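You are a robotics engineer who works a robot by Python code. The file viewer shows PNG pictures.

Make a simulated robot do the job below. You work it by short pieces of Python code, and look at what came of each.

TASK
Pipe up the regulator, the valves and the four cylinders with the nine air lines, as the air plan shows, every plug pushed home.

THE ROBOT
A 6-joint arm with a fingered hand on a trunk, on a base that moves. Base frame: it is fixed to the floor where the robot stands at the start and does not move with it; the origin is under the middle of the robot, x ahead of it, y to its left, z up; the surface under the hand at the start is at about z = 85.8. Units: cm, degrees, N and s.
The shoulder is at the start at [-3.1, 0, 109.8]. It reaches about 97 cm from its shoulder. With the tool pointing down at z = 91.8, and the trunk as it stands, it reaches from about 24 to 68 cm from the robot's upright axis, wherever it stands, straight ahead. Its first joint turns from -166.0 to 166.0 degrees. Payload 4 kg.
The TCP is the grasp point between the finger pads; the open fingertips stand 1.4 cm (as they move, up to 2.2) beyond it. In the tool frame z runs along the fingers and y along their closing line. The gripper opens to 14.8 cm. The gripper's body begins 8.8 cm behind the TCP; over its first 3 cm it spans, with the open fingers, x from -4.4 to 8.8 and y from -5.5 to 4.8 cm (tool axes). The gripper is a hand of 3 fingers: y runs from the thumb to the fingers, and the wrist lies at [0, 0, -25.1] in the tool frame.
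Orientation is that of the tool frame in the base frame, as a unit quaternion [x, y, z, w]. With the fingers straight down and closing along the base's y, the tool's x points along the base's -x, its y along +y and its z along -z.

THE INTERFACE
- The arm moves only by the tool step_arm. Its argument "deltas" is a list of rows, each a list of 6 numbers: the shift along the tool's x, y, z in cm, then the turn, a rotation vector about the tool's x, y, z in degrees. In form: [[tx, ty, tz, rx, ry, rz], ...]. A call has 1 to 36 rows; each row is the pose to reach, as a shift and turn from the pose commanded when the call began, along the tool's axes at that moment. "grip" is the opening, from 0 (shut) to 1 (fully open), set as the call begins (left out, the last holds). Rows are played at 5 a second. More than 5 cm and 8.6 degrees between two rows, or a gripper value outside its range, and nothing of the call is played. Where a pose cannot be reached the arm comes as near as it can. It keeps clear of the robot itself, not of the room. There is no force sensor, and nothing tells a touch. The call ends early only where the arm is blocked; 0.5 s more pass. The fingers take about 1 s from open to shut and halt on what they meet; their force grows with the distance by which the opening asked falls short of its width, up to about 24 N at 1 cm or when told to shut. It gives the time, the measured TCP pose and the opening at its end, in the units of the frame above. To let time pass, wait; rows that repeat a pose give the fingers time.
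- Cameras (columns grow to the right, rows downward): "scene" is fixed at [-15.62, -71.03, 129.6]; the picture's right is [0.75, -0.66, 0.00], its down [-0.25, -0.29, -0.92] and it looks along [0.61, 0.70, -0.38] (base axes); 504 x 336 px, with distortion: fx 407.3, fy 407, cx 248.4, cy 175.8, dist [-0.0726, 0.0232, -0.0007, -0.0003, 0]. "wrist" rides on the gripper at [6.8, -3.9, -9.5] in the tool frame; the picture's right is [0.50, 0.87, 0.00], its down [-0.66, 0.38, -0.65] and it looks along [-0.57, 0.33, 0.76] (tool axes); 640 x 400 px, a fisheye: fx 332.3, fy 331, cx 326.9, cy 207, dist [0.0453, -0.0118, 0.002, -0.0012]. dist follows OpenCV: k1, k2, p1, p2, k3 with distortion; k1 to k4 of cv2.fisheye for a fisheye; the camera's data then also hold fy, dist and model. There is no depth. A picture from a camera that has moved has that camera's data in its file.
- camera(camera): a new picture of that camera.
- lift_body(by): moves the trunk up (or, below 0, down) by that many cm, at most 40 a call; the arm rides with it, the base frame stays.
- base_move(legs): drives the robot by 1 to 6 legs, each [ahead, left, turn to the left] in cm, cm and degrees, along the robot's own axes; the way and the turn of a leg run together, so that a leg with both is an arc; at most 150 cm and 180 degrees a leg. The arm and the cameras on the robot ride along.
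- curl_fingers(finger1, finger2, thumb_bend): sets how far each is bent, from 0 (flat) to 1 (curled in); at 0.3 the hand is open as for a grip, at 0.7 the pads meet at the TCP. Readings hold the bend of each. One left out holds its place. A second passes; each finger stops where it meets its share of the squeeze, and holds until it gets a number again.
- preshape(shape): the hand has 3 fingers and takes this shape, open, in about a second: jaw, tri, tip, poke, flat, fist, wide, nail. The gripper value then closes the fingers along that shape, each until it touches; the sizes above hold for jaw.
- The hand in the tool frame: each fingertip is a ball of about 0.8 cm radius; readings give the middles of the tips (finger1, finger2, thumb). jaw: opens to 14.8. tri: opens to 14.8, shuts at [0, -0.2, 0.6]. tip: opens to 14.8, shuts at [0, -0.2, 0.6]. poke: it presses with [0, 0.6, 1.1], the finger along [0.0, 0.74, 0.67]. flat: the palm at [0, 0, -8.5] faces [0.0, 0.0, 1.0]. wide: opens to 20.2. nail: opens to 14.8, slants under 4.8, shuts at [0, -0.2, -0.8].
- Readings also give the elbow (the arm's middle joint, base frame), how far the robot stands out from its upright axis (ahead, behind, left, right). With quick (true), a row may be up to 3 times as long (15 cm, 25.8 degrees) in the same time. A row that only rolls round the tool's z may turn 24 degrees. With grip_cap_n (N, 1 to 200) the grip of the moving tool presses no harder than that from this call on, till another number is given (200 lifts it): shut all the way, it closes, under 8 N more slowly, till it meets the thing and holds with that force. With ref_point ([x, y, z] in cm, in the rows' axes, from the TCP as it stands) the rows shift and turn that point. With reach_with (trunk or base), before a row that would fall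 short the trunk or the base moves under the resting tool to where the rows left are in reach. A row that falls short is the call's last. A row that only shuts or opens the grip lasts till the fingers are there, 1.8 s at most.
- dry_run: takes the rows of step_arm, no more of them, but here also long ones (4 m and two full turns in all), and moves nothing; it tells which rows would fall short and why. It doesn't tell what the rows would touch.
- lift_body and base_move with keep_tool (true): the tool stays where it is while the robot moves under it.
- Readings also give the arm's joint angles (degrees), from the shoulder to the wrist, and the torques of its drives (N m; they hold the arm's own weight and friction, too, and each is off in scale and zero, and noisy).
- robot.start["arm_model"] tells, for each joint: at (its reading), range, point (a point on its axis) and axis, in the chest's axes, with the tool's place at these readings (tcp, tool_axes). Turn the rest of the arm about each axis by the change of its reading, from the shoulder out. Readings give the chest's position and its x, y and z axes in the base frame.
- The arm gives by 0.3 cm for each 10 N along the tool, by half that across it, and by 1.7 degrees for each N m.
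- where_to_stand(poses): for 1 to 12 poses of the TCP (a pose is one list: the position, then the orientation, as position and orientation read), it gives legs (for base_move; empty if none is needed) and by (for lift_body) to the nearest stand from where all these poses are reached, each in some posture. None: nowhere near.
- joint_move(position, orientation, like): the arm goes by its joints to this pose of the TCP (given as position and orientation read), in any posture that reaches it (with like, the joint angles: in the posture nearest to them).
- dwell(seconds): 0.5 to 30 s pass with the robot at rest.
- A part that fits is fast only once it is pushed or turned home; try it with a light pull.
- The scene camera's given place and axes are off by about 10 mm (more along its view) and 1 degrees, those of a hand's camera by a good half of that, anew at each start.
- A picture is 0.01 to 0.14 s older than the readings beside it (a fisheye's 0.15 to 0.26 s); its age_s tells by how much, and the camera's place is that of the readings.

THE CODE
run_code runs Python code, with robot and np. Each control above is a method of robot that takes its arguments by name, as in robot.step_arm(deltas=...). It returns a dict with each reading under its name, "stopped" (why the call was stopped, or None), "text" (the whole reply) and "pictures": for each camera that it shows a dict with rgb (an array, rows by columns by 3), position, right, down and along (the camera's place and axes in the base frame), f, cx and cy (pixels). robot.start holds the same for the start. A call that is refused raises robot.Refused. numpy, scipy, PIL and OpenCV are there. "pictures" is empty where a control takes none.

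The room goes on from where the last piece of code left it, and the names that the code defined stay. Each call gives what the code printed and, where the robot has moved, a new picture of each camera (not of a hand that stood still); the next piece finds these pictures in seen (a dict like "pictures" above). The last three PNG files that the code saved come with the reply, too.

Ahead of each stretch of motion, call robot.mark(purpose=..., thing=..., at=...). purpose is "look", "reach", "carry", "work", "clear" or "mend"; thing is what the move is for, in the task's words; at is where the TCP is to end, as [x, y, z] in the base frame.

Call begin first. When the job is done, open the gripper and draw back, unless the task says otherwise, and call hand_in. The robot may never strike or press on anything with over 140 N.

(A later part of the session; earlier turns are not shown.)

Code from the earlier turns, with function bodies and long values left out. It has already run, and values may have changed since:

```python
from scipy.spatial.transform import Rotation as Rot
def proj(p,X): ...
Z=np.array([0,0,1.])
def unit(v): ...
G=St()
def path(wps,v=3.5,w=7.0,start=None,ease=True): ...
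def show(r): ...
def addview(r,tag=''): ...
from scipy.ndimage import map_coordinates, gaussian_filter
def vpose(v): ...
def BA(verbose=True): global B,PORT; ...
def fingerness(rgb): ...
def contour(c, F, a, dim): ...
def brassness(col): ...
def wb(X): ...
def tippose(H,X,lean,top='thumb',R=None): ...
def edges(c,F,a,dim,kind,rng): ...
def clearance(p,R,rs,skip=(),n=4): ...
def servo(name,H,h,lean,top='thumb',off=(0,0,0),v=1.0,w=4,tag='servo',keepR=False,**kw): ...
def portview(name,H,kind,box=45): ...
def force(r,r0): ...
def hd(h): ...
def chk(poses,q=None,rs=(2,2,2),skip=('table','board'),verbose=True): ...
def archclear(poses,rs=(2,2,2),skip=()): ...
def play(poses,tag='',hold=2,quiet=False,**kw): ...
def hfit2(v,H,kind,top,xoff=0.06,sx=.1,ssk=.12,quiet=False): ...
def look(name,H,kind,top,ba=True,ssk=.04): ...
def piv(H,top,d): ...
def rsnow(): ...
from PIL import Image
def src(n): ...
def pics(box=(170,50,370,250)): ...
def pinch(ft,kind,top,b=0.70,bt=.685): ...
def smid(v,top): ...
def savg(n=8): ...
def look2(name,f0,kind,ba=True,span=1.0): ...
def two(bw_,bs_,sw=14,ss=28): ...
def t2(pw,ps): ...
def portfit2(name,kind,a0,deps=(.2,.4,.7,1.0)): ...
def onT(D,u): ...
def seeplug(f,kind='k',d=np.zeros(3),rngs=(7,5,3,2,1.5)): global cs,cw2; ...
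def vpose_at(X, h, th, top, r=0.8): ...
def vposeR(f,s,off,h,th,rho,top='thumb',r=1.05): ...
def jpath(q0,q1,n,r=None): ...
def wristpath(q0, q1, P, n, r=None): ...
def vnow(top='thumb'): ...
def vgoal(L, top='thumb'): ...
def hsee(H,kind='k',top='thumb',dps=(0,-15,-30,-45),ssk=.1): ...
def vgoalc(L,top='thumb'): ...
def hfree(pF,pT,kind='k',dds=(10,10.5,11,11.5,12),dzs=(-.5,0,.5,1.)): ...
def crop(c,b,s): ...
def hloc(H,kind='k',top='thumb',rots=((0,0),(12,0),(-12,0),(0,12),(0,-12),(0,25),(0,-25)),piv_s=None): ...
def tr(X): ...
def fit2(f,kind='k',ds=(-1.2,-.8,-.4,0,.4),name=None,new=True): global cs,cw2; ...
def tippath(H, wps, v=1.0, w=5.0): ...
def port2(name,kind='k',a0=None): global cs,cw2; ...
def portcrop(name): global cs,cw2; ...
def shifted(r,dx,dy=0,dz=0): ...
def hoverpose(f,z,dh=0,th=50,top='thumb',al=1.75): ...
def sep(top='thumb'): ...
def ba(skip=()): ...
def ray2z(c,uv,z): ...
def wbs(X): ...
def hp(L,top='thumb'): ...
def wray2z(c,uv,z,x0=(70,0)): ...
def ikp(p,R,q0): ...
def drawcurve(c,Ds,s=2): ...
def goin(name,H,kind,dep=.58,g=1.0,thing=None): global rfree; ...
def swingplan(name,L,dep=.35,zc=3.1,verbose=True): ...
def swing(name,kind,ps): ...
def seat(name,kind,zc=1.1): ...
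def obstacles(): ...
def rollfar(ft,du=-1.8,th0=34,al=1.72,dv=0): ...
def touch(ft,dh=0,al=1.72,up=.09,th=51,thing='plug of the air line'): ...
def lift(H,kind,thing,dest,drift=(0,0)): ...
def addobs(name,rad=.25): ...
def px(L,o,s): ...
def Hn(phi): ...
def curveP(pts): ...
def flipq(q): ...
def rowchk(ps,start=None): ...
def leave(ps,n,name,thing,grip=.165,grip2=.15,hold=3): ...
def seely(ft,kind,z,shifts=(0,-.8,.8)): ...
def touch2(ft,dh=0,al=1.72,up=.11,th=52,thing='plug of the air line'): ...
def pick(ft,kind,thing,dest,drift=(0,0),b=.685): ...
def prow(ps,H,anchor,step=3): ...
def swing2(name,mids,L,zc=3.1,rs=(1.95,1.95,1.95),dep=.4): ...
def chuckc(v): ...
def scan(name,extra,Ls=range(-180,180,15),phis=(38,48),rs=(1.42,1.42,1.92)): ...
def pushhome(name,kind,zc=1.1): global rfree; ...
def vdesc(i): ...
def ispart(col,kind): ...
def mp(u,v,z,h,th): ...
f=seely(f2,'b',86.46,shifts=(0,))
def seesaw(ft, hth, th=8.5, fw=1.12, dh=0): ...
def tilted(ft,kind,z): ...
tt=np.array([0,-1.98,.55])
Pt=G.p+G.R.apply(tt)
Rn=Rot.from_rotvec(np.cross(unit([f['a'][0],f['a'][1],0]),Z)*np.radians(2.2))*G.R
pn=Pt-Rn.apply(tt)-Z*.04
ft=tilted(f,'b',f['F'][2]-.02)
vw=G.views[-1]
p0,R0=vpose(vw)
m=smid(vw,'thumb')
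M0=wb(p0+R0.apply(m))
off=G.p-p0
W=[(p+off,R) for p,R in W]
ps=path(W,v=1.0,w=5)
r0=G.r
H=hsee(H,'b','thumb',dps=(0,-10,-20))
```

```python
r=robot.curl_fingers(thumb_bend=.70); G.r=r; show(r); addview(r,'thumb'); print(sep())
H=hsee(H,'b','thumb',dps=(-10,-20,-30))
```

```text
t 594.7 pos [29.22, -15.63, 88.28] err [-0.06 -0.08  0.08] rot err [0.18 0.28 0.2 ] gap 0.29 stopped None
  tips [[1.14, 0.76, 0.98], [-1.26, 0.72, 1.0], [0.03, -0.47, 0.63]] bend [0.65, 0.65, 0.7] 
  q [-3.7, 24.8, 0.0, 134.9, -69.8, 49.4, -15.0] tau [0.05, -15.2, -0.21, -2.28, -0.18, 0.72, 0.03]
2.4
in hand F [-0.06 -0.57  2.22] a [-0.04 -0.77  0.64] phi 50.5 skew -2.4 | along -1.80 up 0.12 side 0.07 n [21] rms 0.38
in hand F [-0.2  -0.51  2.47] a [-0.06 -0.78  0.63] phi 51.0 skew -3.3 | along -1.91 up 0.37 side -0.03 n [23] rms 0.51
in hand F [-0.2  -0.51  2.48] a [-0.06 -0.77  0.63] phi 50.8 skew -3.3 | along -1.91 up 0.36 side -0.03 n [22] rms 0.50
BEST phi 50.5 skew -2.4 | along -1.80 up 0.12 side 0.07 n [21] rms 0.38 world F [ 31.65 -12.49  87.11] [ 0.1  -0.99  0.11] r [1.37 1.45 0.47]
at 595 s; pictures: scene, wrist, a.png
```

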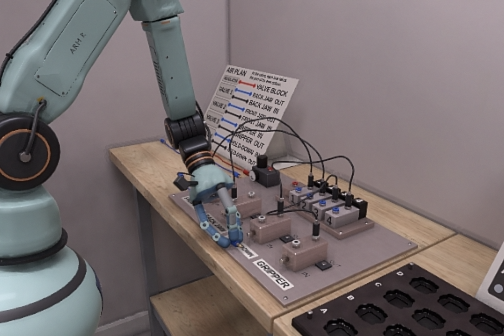

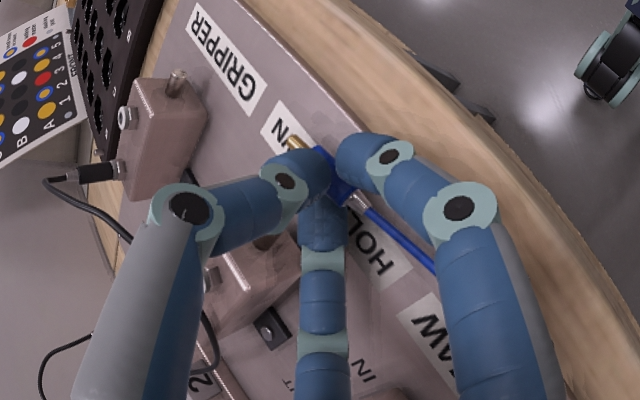

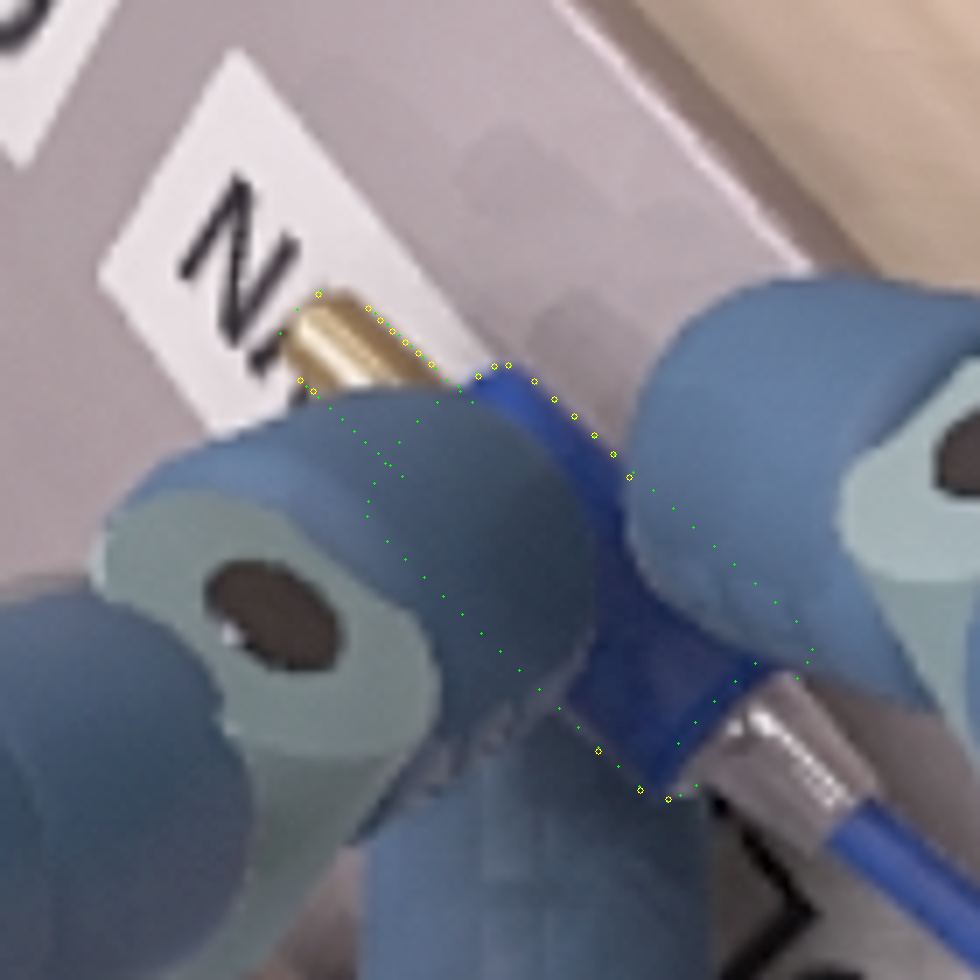

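```python
r=robot.curl_fingers(thumb_bend=.692); G.r=r; show(r); addview(r,'thumb')
H=hsee(H,'b','thumb',dps=(0,5,-5))
L=-108
ph=tippose(piv(H,'thumb',2),PORT['BJout']+Z*1.6,hd(L))
W=hp([(31.4,-12.5,91,272,46),(32.0,-13,96.5,268,40),(33.6,-10.5,101,264,18),(37.2,-6,102.6,258,-16),(41.4,-3,100.6,252,-42)])+[(ph[0]+Z*1.5,ph[1]),ph]
ps=path(W,v=1.7,w=5.5); chk(ps,rs=(1.4,1.4,1.4)); rowchk(ps)
print([(j,archclear([(p,R)],(1.4,1.4,1.4))[0][:3]) for j,(p,R) in enumerate(ps) if j%3==0])
```

```text
t 595.6 pos [29.22, -15.63, 88.28] err [-0.06 -0.08  0.08] rot err [0.18 0.28 0.2 ] gap 0.47 stopped None
  tips [[1.14, 0.76, 0.98], [-1.26, 0.72, 1.0], [-0.02, -0.81, 0.59]] bend [0.65, 0.65, 0.7] 
  q [-3.7, 24.8, 0.0, 134.9, -69.8, 49.4, -15.0] tau [0.19, -15.37, -0.07, -2.04, -0.22, 0.64, 0.02]
in hand F [-0.12 -0.61  2.25] a [-0.06 -0.78  0.62] phi 51.8 skew -3.4 | along -1.84 up 0.16 side 0.06 n [19] rms 0.33
in hand F [-0.12 -0.61  2.25] a [-0.06 -0.78  0.62] phi 51.8 skew -3.4 | along -1.84 up 0.16 side 0.06 n [19] rms 0.33
in hand F [-0.12 -0.61  2.25] a [-0.06 -0.78  0.62] phi 51.8 skew -3.4 | along -1.84 up 0.16 side 0.06 n [19] rms 0.33
BEST phi 51.8 skew -3.4 | along -1.84 up 0.16 side 0.06 n [19] rms 0.33 world F [ 31.7  -12.53  87.11] [ 0.11 -0.98  0.13] r [1.37 1.45 0.81]
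rows 26 end q [  37.   29.    0.  112.   61.   71. -145.] min margin [127.  84.  99.  11.  94.  43.  27.] min q6 49 max step 9 err 0.01 clear ((0.71, 'f2.2', 'HDrod'), 0)
max row 1.7 cm 5.4 deg
[(0, (2.5, 'palm', 'K1')), (3, (2.9, 'f2.0', 'K3')), (6, (2.3, 'f2.1', 'K3')), (9, (4.1, 'f2.1', 'K3')), (12, (4.4, 'f2.2', 'K3')), (15, (4.3, 'f2.2', 'K3')), (18, (2.9, 'th.2', 'K3')), (21, (0.2, 'th.1', 'K3')), (24, (-0.4, 'f2.1', 'K4'))]
at 596 s; pictures: scene, wrist, a.png
```

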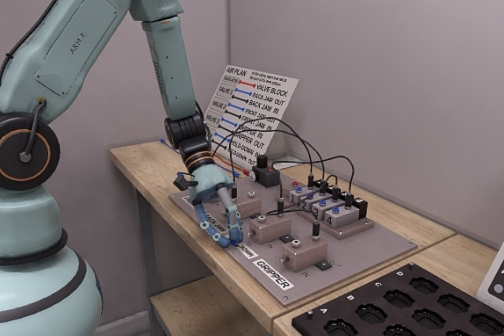

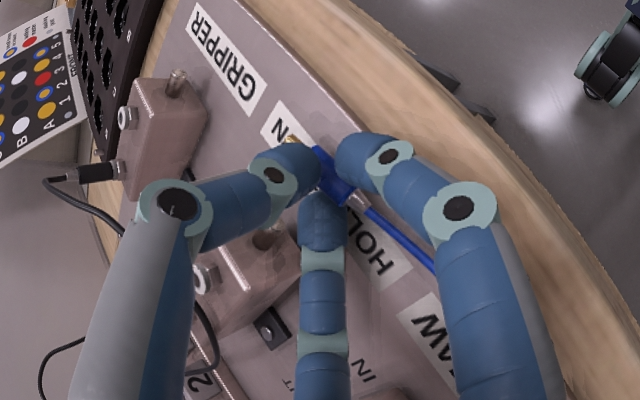

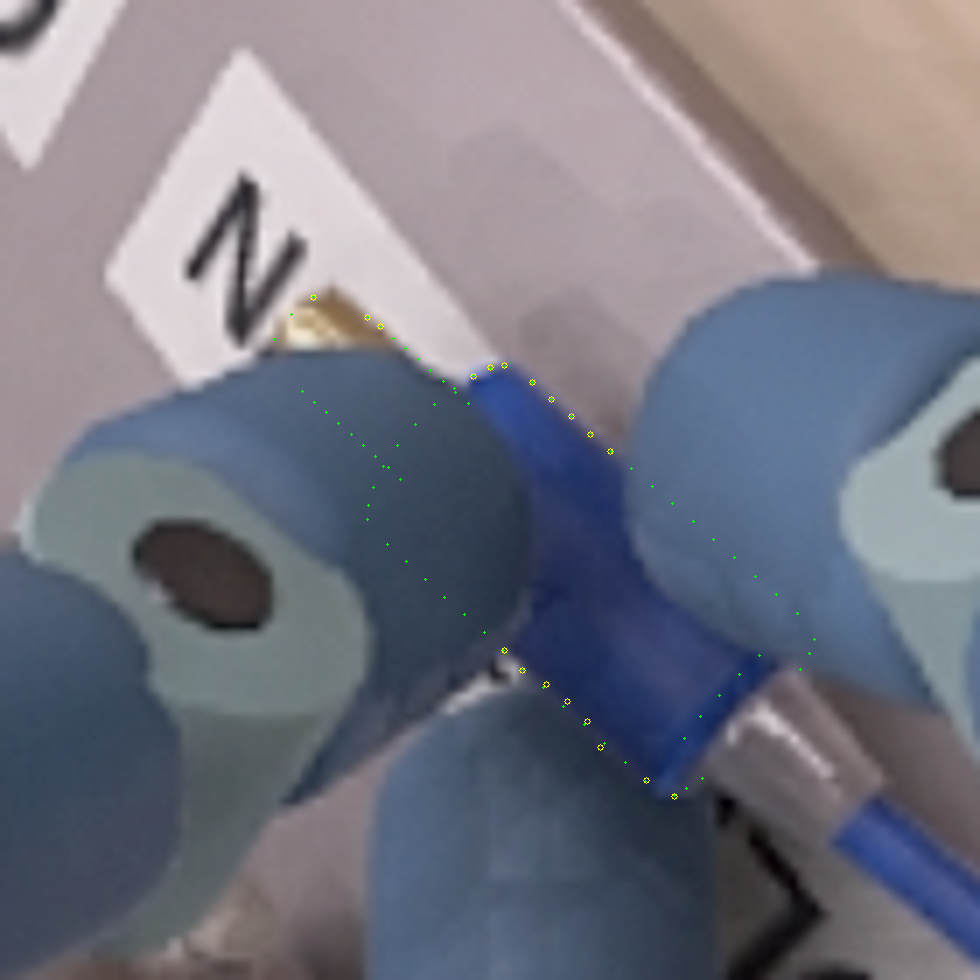

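```python
robot.mark(purpose='carry',thing='first blue air line',at=ps[-1][0].tolist())
n1=15; play(ps[:n1],tag='carry',hold=0); print('sep',sep()); H=hsee(H,'b','thumb',dps=(0,6,12)); pics((130,50,370,250))
```

```text
t 599.0 pos [33.98, -13.93, 102.94] err [0.02 0.05 0.1 ] rot err [0.06 0.21 0.17] gap 0.44 stopped None
  tips [[1.14, 0.76, 0.98], [-1.26, 0.72, 1.0], [-0.02, -0.81, 0.59]] bend [0.65, 0.65, 0.7] 
  q [26.4, 1.7, 0.0, 118.3, 12.2, 53.2, -103.9] tau [1.21, -11.57, 0.08, -6.58, 0.09, 0.07, 0.01]
sep 2.4
in hand F [-0.06 -0.66  2.14] a [-0.05 -0.81  0.59] phi 54.1 skew -2.9 | along -1.81 up 0.12 side 0.09 n [21] rms 0.51
in hand F [-0.07 -0.65  2.14] a [-0.06 -0.8   0.59] phi 53.6 skew -3.3 | along -1.80 up 0.11 side 0.10 n [17] rms 0.25
in hand F [-0.08 -0.65  2.18] a [-0.05 -0.81  0.58] phi 54.3 skew -3.0 | along -1.82 up 0.15 side 0.08 n [21] rms 0.47
BEST phi 53.6 skew -3.3 | along -1.80 up 0.11 side 0.10 n [17] rms 0.25 world F [ 35.86  -8.55 100.67] [-0.07 -0.74 -0.67] r [1.37 1.45 0.81]
at 599 s; pictures: scene, wrist, a.png, w.png, s.png
```

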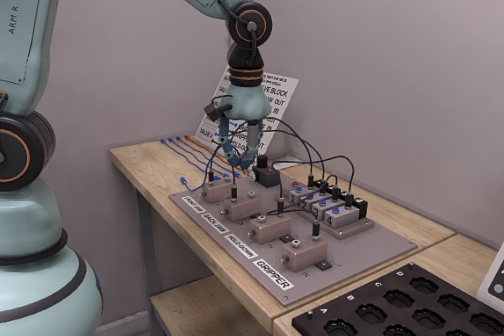

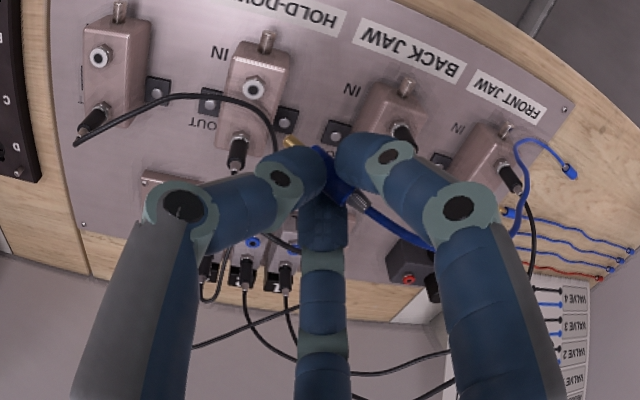

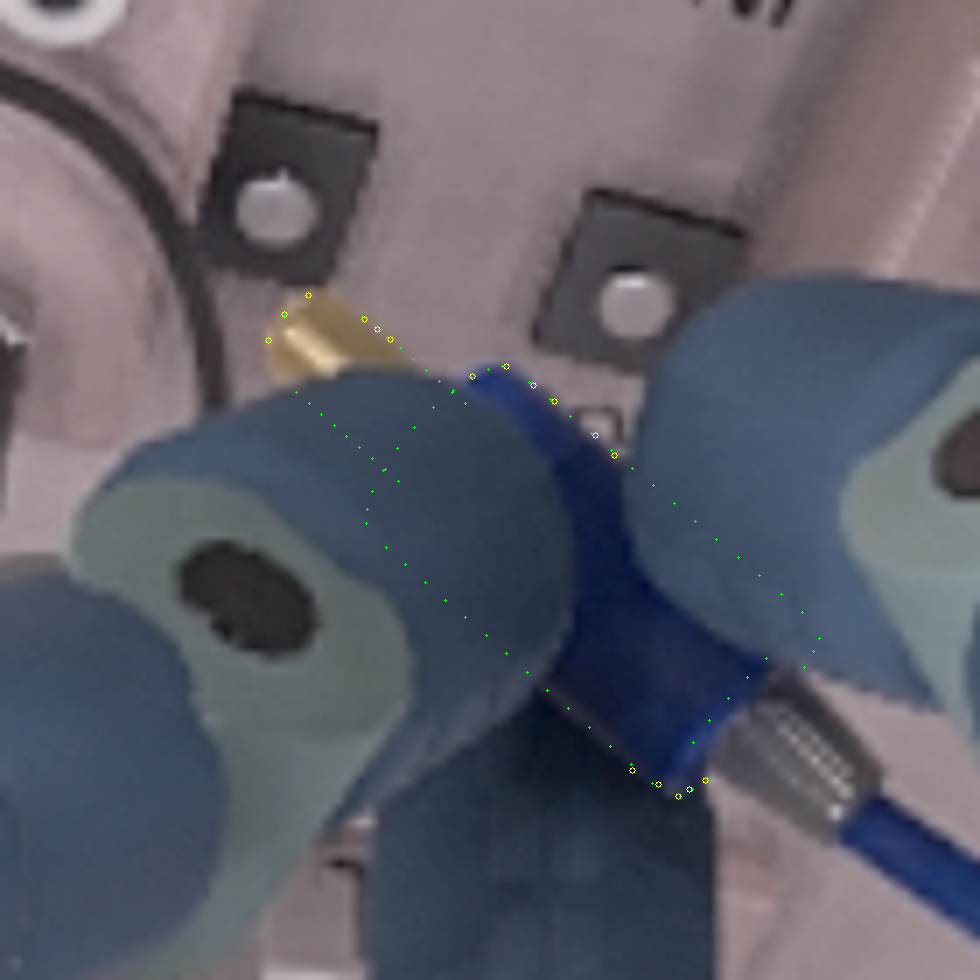

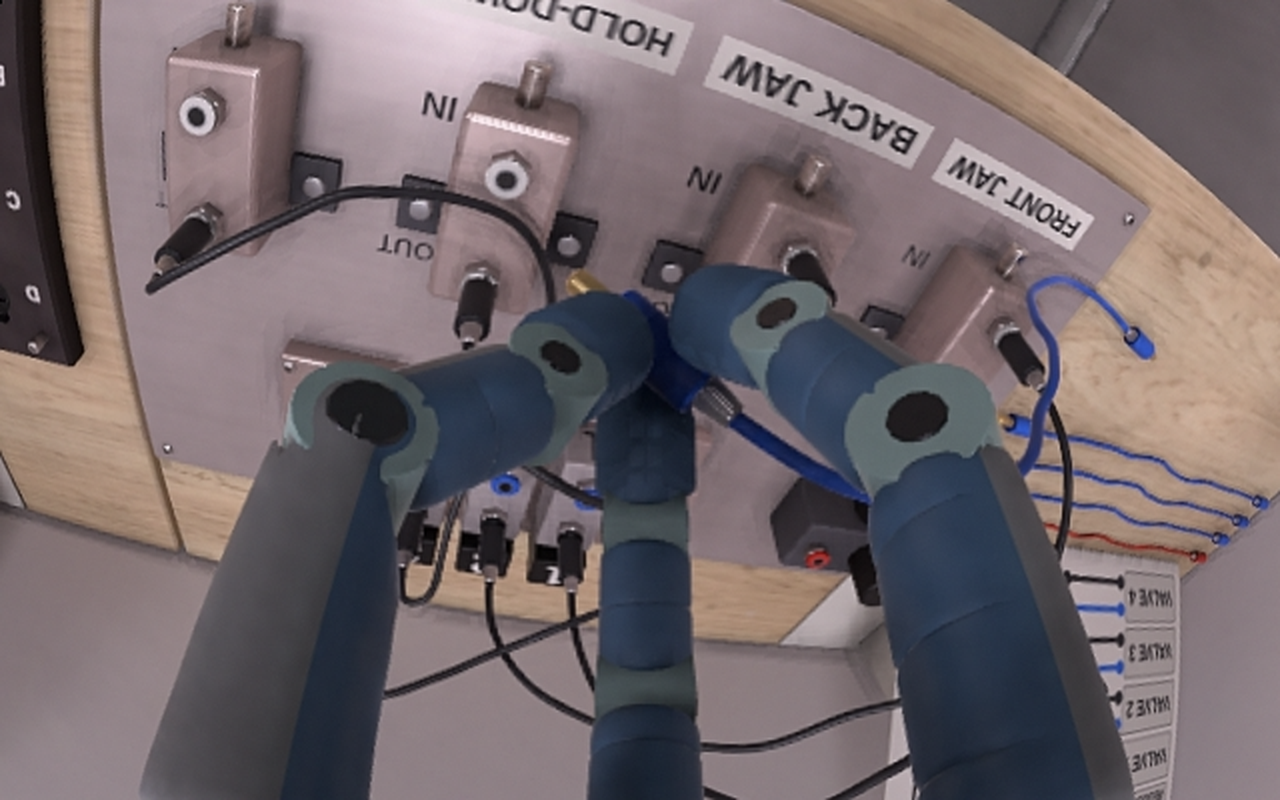

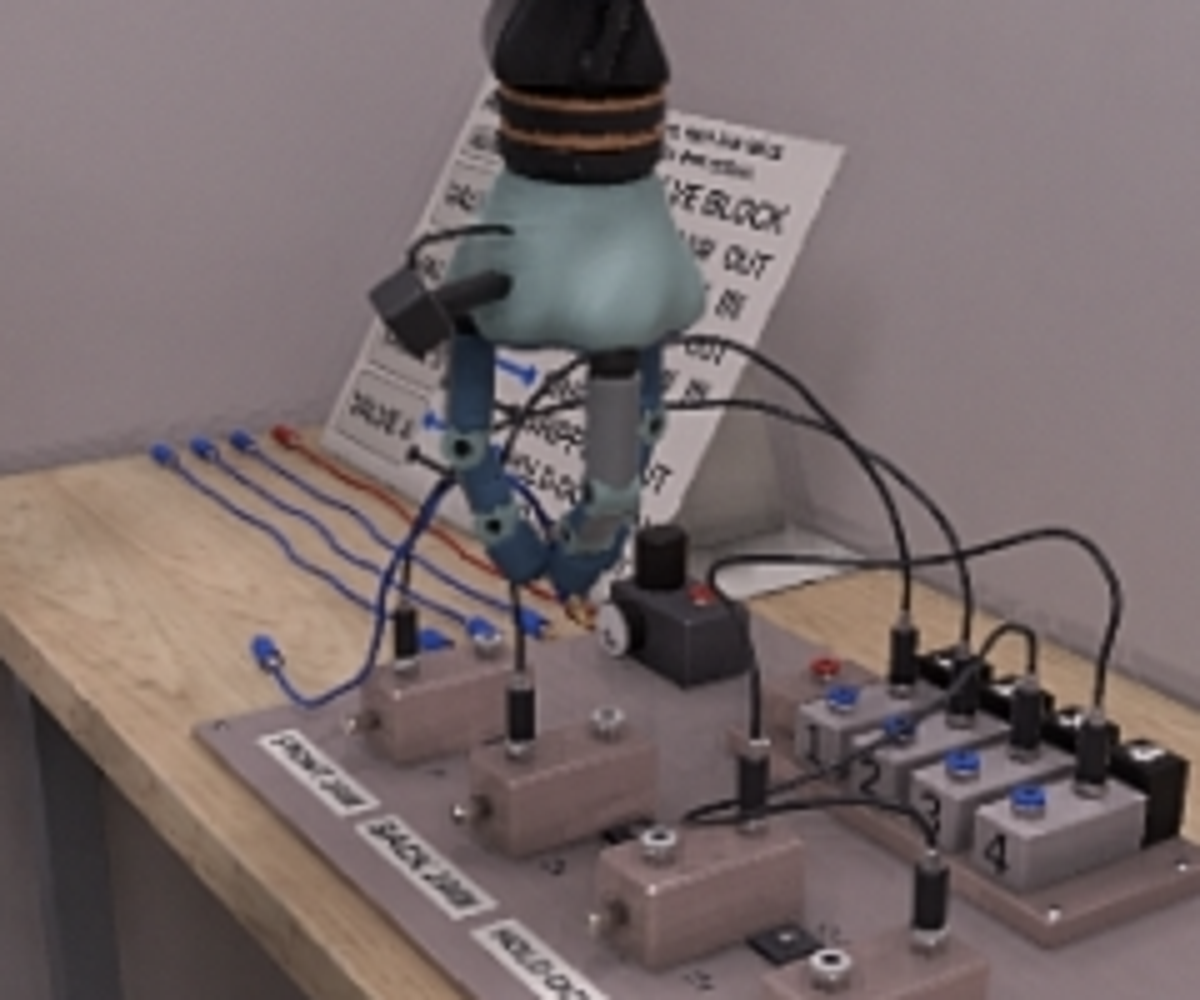

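```python
rs=(1.4,1.45,1.4)
for Lq in (-135,-125,-115,-108,-100):
    p,R=tippose(piv(H,'thumb',2),PORT['BJout']-Z*.45,hd(Lq)); print(Lq,clearance(p,R,rs,skip=('c_BJout',),n=3))
```

```text
-135 [(0.73, 'th.1', 'BJ'), (0.95, 'f1.1', 'P_BJin'), (1.65, 'th.1', 'c_BJin')]
-125 [(0.86, 'f1.1', 'P_BJin'), (0.87, 'th.2', 'BJ'), (2.2, 'th.2', 'c_BJin')]
-115 [(0.86, 'f1.1', 'P_BJin'), (0.96, 'th.2', 'BJ'), (2.17, 'th.0', 'P_HDout')]
-108 [(0.91, 'f1.1', 'P_BJin'), (0.99, 'th.2', 'BJ'), (1.01, 'th.0', 'P_HDout')]
-100 [(-0.01, 'th.0', 'P_HDout'), (1.02, 'th.2', 'BJ'), (1.07, 'f1.1', 'P_BJin')]
at 599 s; pictures: none, as the robot has not moved
```

```python
L=-112
ph=tippose(piv(H,'thumb',2),PORT['BJout']+Z*1.6,hd(L))
W=hp([(38.0,-5.3,102.5,256,-22),(41.5,-2.8,100.4,250,-45)])+[(ph[0]+Z*1.5,ph[1]),ph]
ps=path(W,v=1.5,w=5); chk(ps,rs=rs); rowchk(ps)
play(ps,tag='hover',hold=3); print('sep',sep()); H=hsee(H,'b','thumb',dps=(0,4,8)); pics((130,50,370,250))
```

```text
rows 13 end q [  38.   29.    0.  115.   65.   70. -147.] min margin [126.  86.  99.  29.  99.  44.  25.] min q6 53 max step 6 err 0.01 clear ((2.35, 'th.2', 'c_BJout'), 12)
max row 1.5 cm 5.0 deg
t 602.3 pos [41.55, -8.69, 95.41] err [ 0.17 -0.06  0.06] rot err [-0.01 -0.18  0.01] gap 0.41 stopped None
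  tips [[1.14, 0.76, 0.98], [-1.26, 0.72, 1.0], [-0.02, -0.81, 0.59]] bend [0.65, 0.65, 0.7] 
  q [37.8, 29.1, 0.0, 115.1, 65.3, 70.4, -147.5] tau [1.59, -18.13, -0.23, -4.1, 0.35, 0.65, 0.05]
sep 2.4
in hand F [-0.16 -0.64  2.14] a [-0.1  -0.81  0.58] phi 54.7 skew -5.8 | along -1.79 up 0.13 side 0.08 n [14] rms 0.40
in hand F [-0.15 -0.67  2.14] a [-0.08 -0.83  0.55] phi 56.2 skew -4.5 | along -1.81 up 0.17 side 0.05 n [11] rms 0.22
in hand F [-0.15 -0.67  2.15] a [-0.08 -0.83  0.55] phi 56.8 skew -4.8 | along -1.82 up 0.20 side 0.06 n [14] rms 0.43
BEST phi 54.7 skew -5.8 | along -1.79 up 0.13 side 0.08 n [14] rms 0.40 world F [42.78 -0.33 93.57] [ 0.05  0.   -1.  ] r [1.37 1.45 0.81]
at 602 s; pictures: scene, wrist, a.png, w.png, s.png
```

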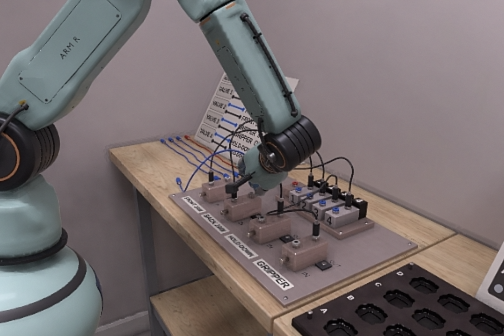

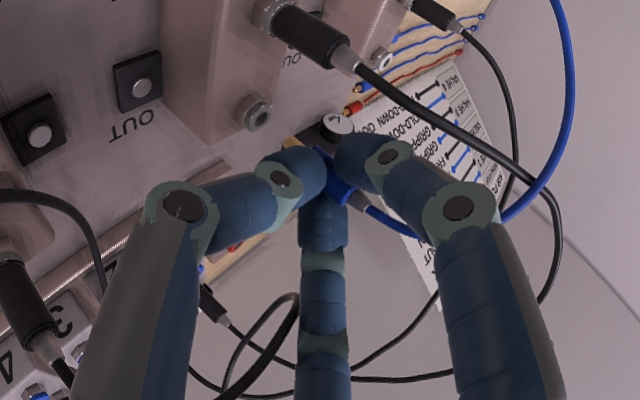

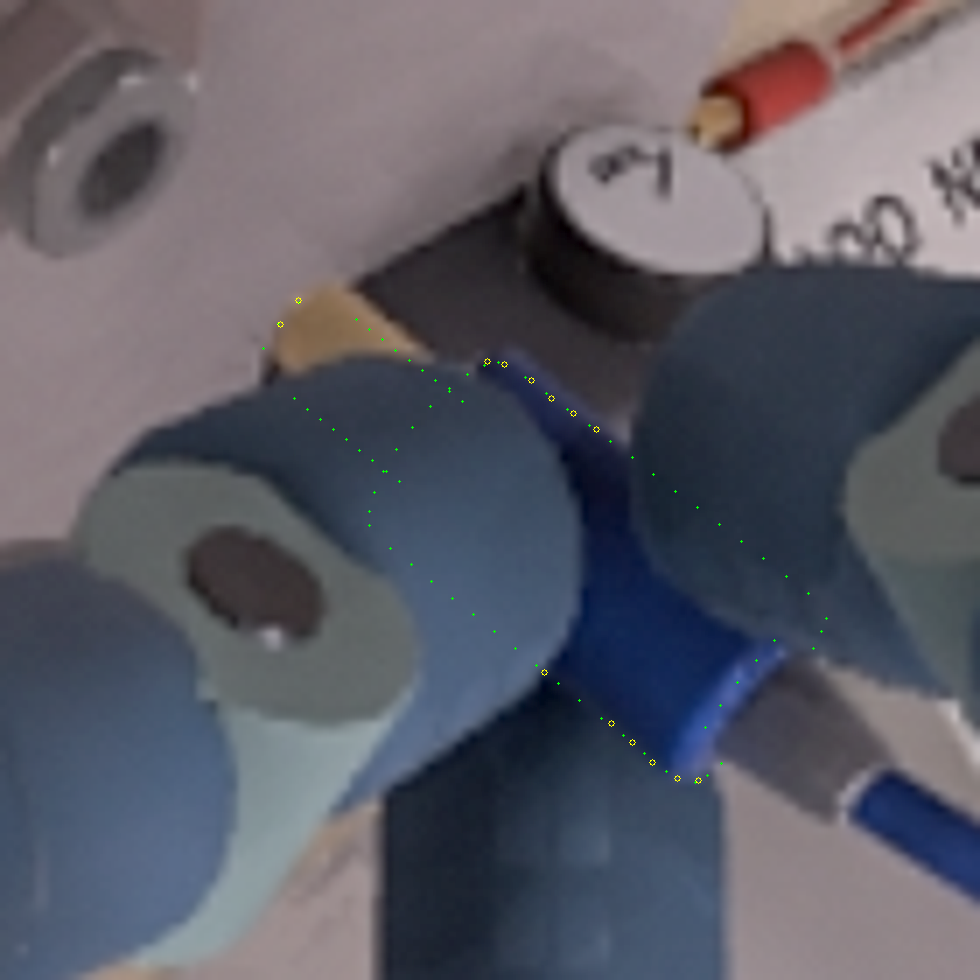

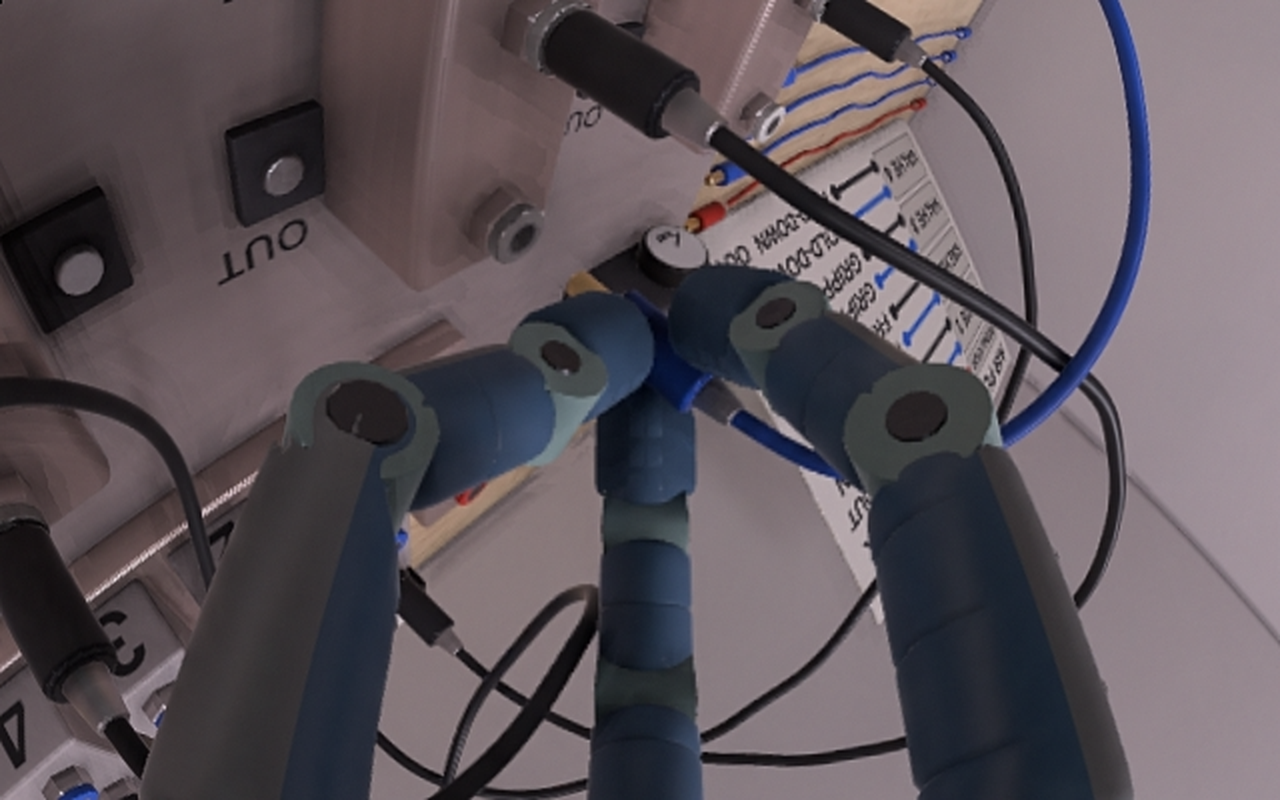

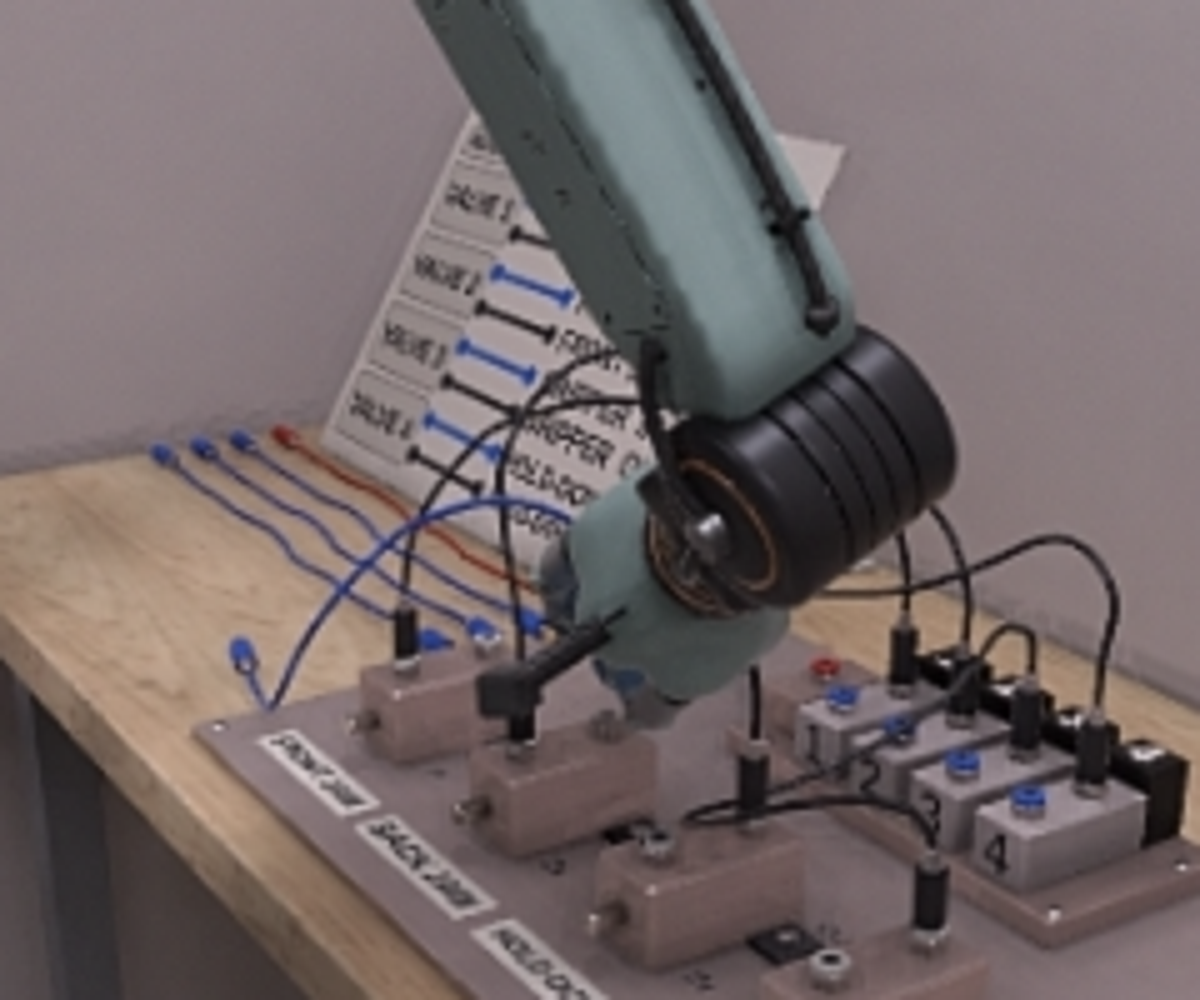

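```python
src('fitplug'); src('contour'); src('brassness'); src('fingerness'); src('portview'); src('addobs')
Image.fromarray(crop(G.views[-1]['w'],(240,100,380,220),9)).save('w.png')
```

```text
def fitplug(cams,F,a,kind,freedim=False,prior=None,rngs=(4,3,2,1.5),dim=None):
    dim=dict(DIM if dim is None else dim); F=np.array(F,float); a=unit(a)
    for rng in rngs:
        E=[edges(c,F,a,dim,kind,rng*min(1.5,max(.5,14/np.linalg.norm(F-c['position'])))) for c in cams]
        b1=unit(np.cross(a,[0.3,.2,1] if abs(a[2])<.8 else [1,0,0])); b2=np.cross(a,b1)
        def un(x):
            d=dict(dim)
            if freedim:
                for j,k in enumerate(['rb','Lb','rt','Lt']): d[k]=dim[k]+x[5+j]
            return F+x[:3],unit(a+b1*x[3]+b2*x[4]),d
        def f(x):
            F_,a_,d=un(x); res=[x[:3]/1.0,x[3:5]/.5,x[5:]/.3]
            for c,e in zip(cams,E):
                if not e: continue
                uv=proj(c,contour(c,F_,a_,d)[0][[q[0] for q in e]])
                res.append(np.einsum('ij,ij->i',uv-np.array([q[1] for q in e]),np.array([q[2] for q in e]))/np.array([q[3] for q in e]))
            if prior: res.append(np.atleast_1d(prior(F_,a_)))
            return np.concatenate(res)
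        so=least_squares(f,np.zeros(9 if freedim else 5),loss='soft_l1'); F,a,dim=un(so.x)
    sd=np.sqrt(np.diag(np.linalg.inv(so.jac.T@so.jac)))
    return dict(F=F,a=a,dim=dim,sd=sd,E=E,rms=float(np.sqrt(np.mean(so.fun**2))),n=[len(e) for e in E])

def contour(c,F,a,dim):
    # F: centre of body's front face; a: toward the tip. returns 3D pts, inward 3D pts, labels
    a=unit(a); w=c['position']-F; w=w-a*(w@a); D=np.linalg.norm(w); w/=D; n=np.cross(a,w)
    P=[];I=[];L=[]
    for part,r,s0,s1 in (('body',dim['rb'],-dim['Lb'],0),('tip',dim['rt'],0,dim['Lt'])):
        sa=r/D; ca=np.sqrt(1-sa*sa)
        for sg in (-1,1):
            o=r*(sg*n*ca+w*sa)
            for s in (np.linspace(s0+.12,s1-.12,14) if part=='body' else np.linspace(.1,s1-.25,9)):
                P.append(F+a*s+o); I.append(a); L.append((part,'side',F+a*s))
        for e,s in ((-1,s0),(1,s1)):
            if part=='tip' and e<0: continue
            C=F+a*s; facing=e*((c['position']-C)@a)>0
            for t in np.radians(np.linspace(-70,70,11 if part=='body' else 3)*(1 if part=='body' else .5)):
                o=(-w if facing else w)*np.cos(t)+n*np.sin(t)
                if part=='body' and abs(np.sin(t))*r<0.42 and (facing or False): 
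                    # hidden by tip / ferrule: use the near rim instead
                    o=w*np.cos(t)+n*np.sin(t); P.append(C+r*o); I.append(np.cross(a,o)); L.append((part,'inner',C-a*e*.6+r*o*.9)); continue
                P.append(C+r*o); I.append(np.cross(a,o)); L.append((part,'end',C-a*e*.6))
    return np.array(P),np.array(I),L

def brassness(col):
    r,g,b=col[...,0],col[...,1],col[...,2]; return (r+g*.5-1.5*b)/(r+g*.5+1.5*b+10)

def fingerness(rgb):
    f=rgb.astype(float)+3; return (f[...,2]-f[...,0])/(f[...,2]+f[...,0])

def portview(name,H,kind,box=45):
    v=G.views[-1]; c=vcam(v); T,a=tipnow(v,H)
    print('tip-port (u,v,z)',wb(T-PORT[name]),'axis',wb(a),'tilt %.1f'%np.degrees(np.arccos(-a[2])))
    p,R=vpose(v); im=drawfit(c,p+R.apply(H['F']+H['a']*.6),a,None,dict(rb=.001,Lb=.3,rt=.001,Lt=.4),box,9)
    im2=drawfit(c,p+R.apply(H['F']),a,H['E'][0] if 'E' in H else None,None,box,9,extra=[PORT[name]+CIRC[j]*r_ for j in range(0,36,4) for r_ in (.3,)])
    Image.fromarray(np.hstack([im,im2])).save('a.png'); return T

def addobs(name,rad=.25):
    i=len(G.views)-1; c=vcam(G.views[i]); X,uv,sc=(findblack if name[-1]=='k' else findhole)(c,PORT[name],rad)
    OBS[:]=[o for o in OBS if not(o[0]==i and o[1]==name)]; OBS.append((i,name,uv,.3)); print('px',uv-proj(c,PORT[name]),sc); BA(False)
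at 602 s; pictures: w.png
```

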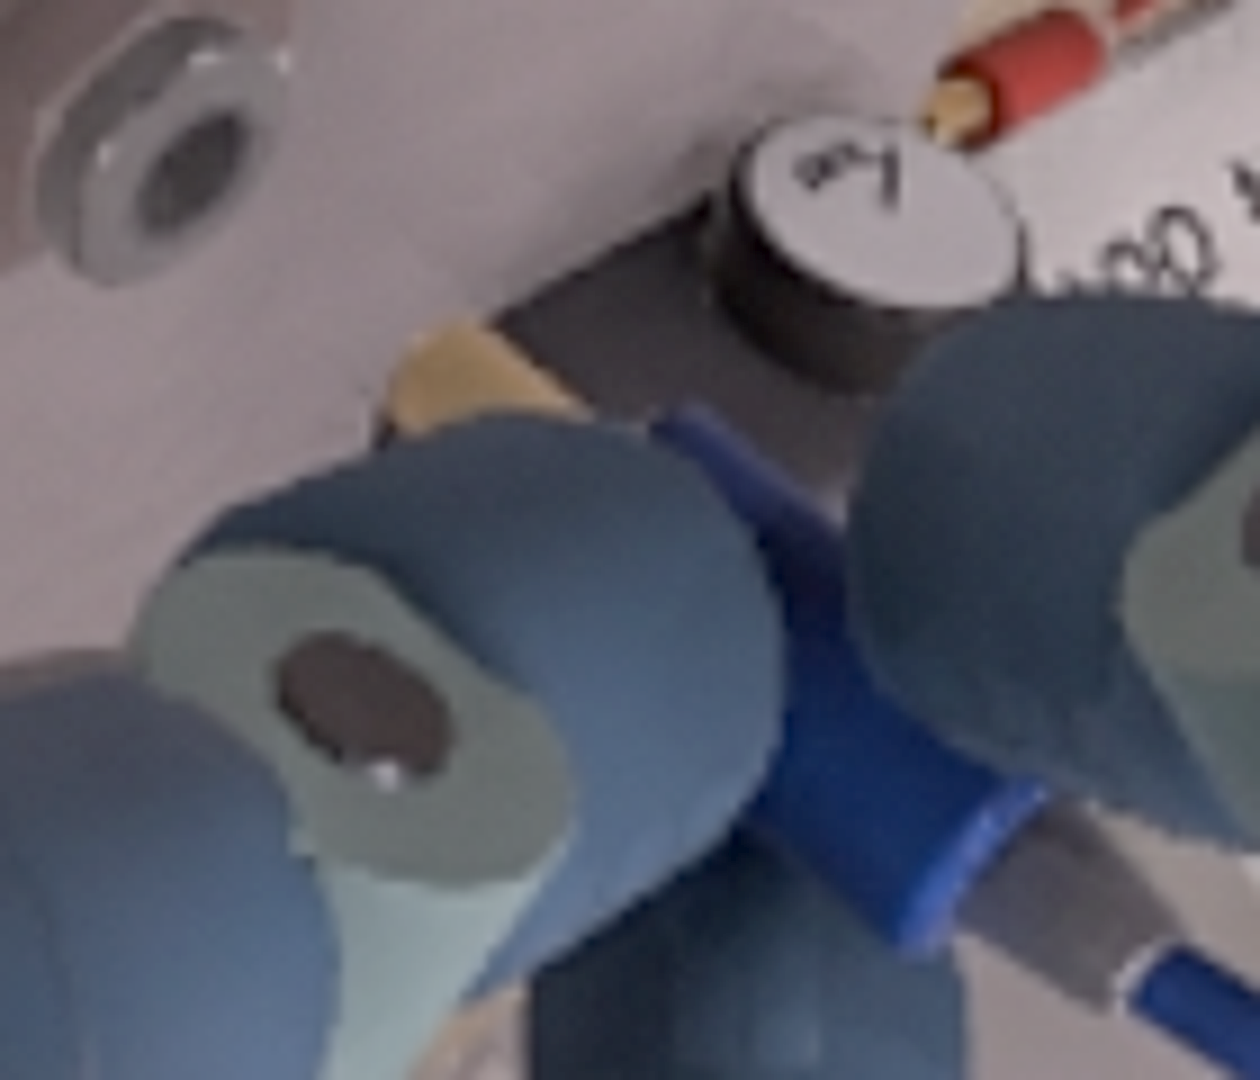

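```python
def blu(col): return (col[...,2]-col[...,1])/(col[...,2]+col[...,1]+6)
_edges0=edges
def edges(c,F,a,dim,kind,rng):
    if kind!='b': return _edges0(c,F,a,dim,kind,rng)
    P,T,Lb=contour(c,F,a,dim); uv=proj(c,P); t=proj(c,P+T*.01)-uv; t/=np.linalg.norm(t,axis=1)[:,None]; nn=np.c_[t[:,1],-t[:,0]]
    ins=proj(c,np.array([l[2] for l in Lb])); nn*=np.sign(np.einsum('ij,ij->i',uv-ins,nn))[:,None]
    s=np.arange(-rng-6,rng+3.01,.1); pts=uv[:,None]+s[None,:,None]*nn[:,None]
    if '_f' not in c or c['_f'][0] is not c['rgb']: c['_f']=(c['rgb'],[np.ascontiguousarray(c['rgb'][...,k].astype(float)) for k in range(3)])
    col=np.stack([map_coordinates(im,[pts[...,1],pts[...,0]],order=1,mode='nearest') for im in c['_f'][1]],-1); out=[]
    for i,l in enumerate(Lb):
        if l[1]=='inner' or not(2<uv[i,0]<637 and 2<uv[i,1]<397): continue
        sc=s[6:-6]; idx=np.arange(len(sc))+6; cl=lambda d:col[i,np.clip(idx+d,0,len(s)-1)]; ci,co,cd=cl(-17),cl(20),cl(-42)
        if l[0]=='body':
            y=col[i,:,2]-col[i,:,0]*.35-col[i,:,1]*.65; g=np.clip(y[:-12]-y[12:],0,None); thr=4
            ok=(blu(ci)>.15)&(np.maximum(blu(ci),blu(cd))>.225)&(blu(co)<blu(ci)-.06)&(blu(co)<.19)
        else:
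            y=col[i,:,0]*.6+col[i,:,1]*.4-col[i,:,2]; g=np.clip(y[:-12]-y[12:],0,None); ok=(brassness(ci)>.2)&(brassness(co)<brassness(ci)-.08)&(fingerness(co)<.1); thr=5
        ok&=np.abs(sc)<=rng
        gg=g*ok*np.exp(-.5*(sc/(rng*.9))**2); k=np.argmax(gg)
        if gg[k]<thr or k<3 or k>len(g)-4 or g[k]<0.93*g[max(k-4,0):k+5].max(): continue
        fo=fingerness(co[k]); fin=0.17<fo<0.55 and l[0]=='body'
        lo,hi=max(k-9,0),min(k+10,len(g)); ww=np.clip(g[lo:hi]-.6*g[k],0,None); sk=(ww*sc[lo:hi]).sum()/ww.sum()
        out.append((i,uv[i]+sk*nn[i],nn[i],(0.4 if l[0]=='body' else 0.5)*(2.5 if fin else 1)))
    return out
Hq=hfit2(G.views[-2],H,'b','thumb',ssk=.1); H=hsee(Hq,'b','thumb',dps=(0,-3,3)); Image.open('a.png').save('w.png')
H=look('BJout',H,'b','thumb')
```

```text
in hand F [-0.18 -0.63  2.36] a [-0.07 -0.79  0.6 ] phi 52.8 skew -4.1 | along -1.92 up 0.26 side 0.02 n [17] rms 0.34
in hand F [-0.13 -0.59  2.26] a [-0.08 -0.8   0.59] phi 53.7 skew -4.4 | along -1.83 up 0.23 side 0.07 n [19] rms 0.26
in hand F [-0.14 -0.58  2.28] a [-0.08 -0.8   0.6 ] phi 53.1 skew -4.8 | along -1.83 up 0.24 side 0.07 n [19] rms 0.24
in hand F [-0.13 -0.59  2.26] a [-0.08 -0.8   0.59] phi 53.8 skew -4.3 | along -1.83 up 0.24 side 0.07 n [19] rms 0.27
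BEST phi 53.1 skew -4.8 | along -1.83 up 0.24 side 0.07 n [19] rms 0.24 world F [42.81 -0.18 93.54] [ 0.04  0.03 -1.  ] r [1.37 1.45 0.81]
in hand F [-0.13 -0.59  2.27] a [-0.08 -0.8   0.6 ] phi 53.2 skew -4.6 | along -1.84 up 0.23 side 0.07 n [20] rms 0.30
tip-port (u,v,z) [0.21 0.2  1.52] axis [ 0.04  0.03 -1.  ] tilt 2.8
at 602 s; pictures: w.png, c.png, a.png
```

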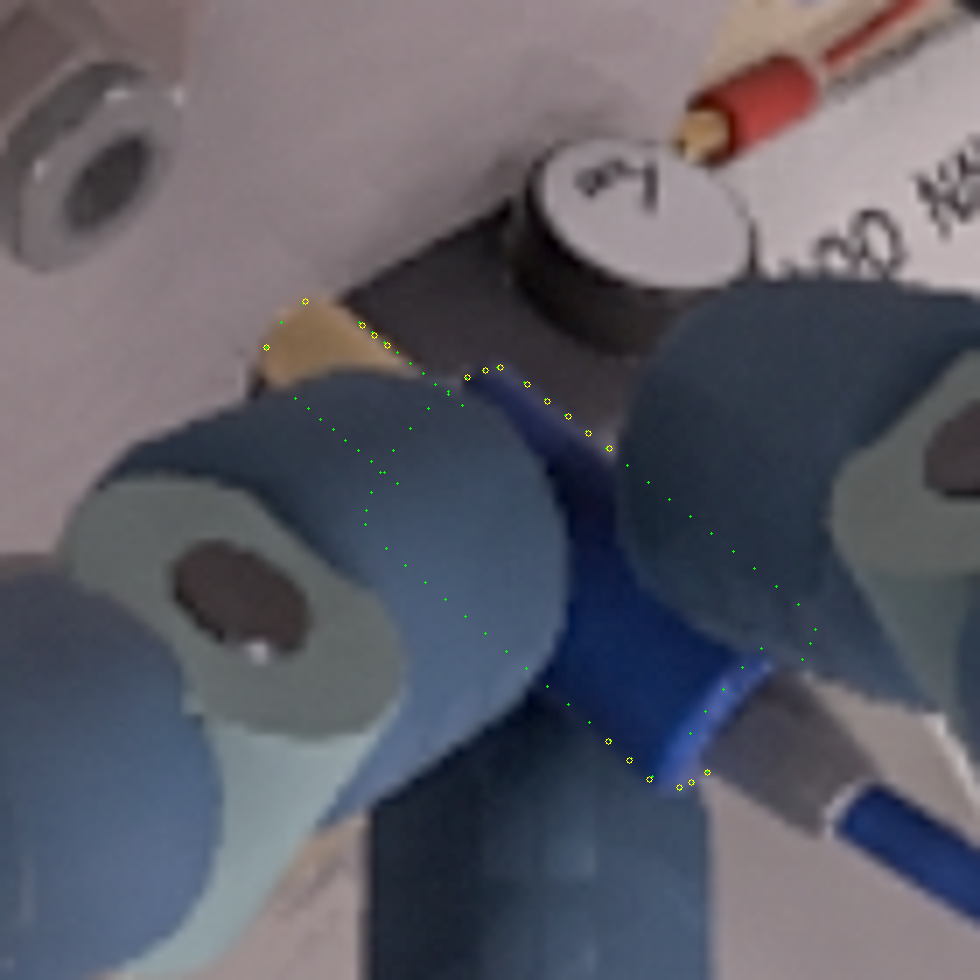

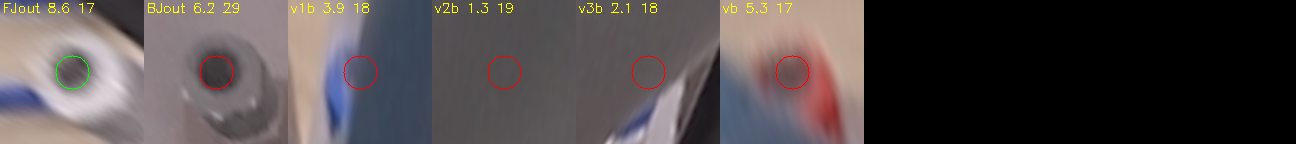

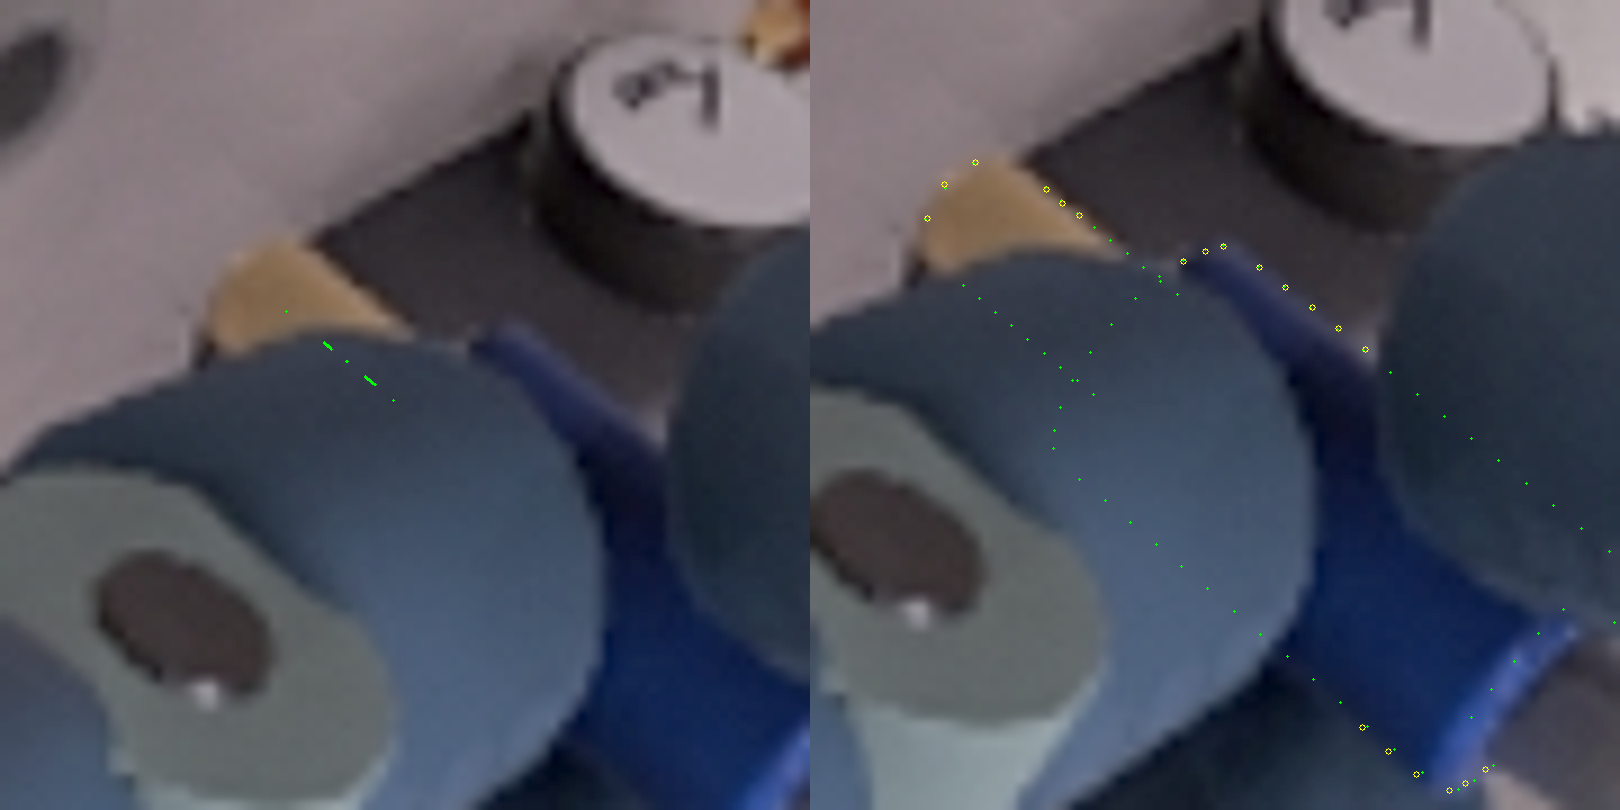

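```python
addobs('BJout')
servo('BJout',H,.35,hd(L),hold=3)
H=look('BJout',H,'b','thumb'); addobs('BJout'); portview('BJout',H,'b')
```

```text
px [ 1.01 -0.27] 6.249125785784786
t 603.4 pos [41.36, -8.88, 94.22] err [ 0.04 -0.2  -0.02] rot err [-0.07  0.1   0.04] gap 0.4 stopped None
  tips [[1.14, 0.76, 0.98], [-1.26, 0.72, 1.0], [-0.02, -0.81, 0.59]] bend [0.65, 0.65, 0.7] 
  q [36.9, 30.0, 0.0, 113.3, 62.3, 69.3, -144.7] tau [1.64, -18.48, -0.11, -4.01, 0.38, 0.65, 0.06]
in hand F [-0.16 -0.59  2.31] a [-0.08 -0.79  0.6 ] phi 52.9 skew -4.9 | along -1.85 up 0.25 side 0.06 n [19] rms 0.31
tip-port (u,v,z) [0.09 0.04 0.35] axis [ 0.  0. -1.] tilt 0.3
px [ 0.32 -0.73] 5.817364427182778
tip-port (u,v,z) [0.12 0.03 0.35] axis [ 0.  0. -1.] tilt 0.3
at 603 s; pictures: scene, wrist, c.png, a.png
```

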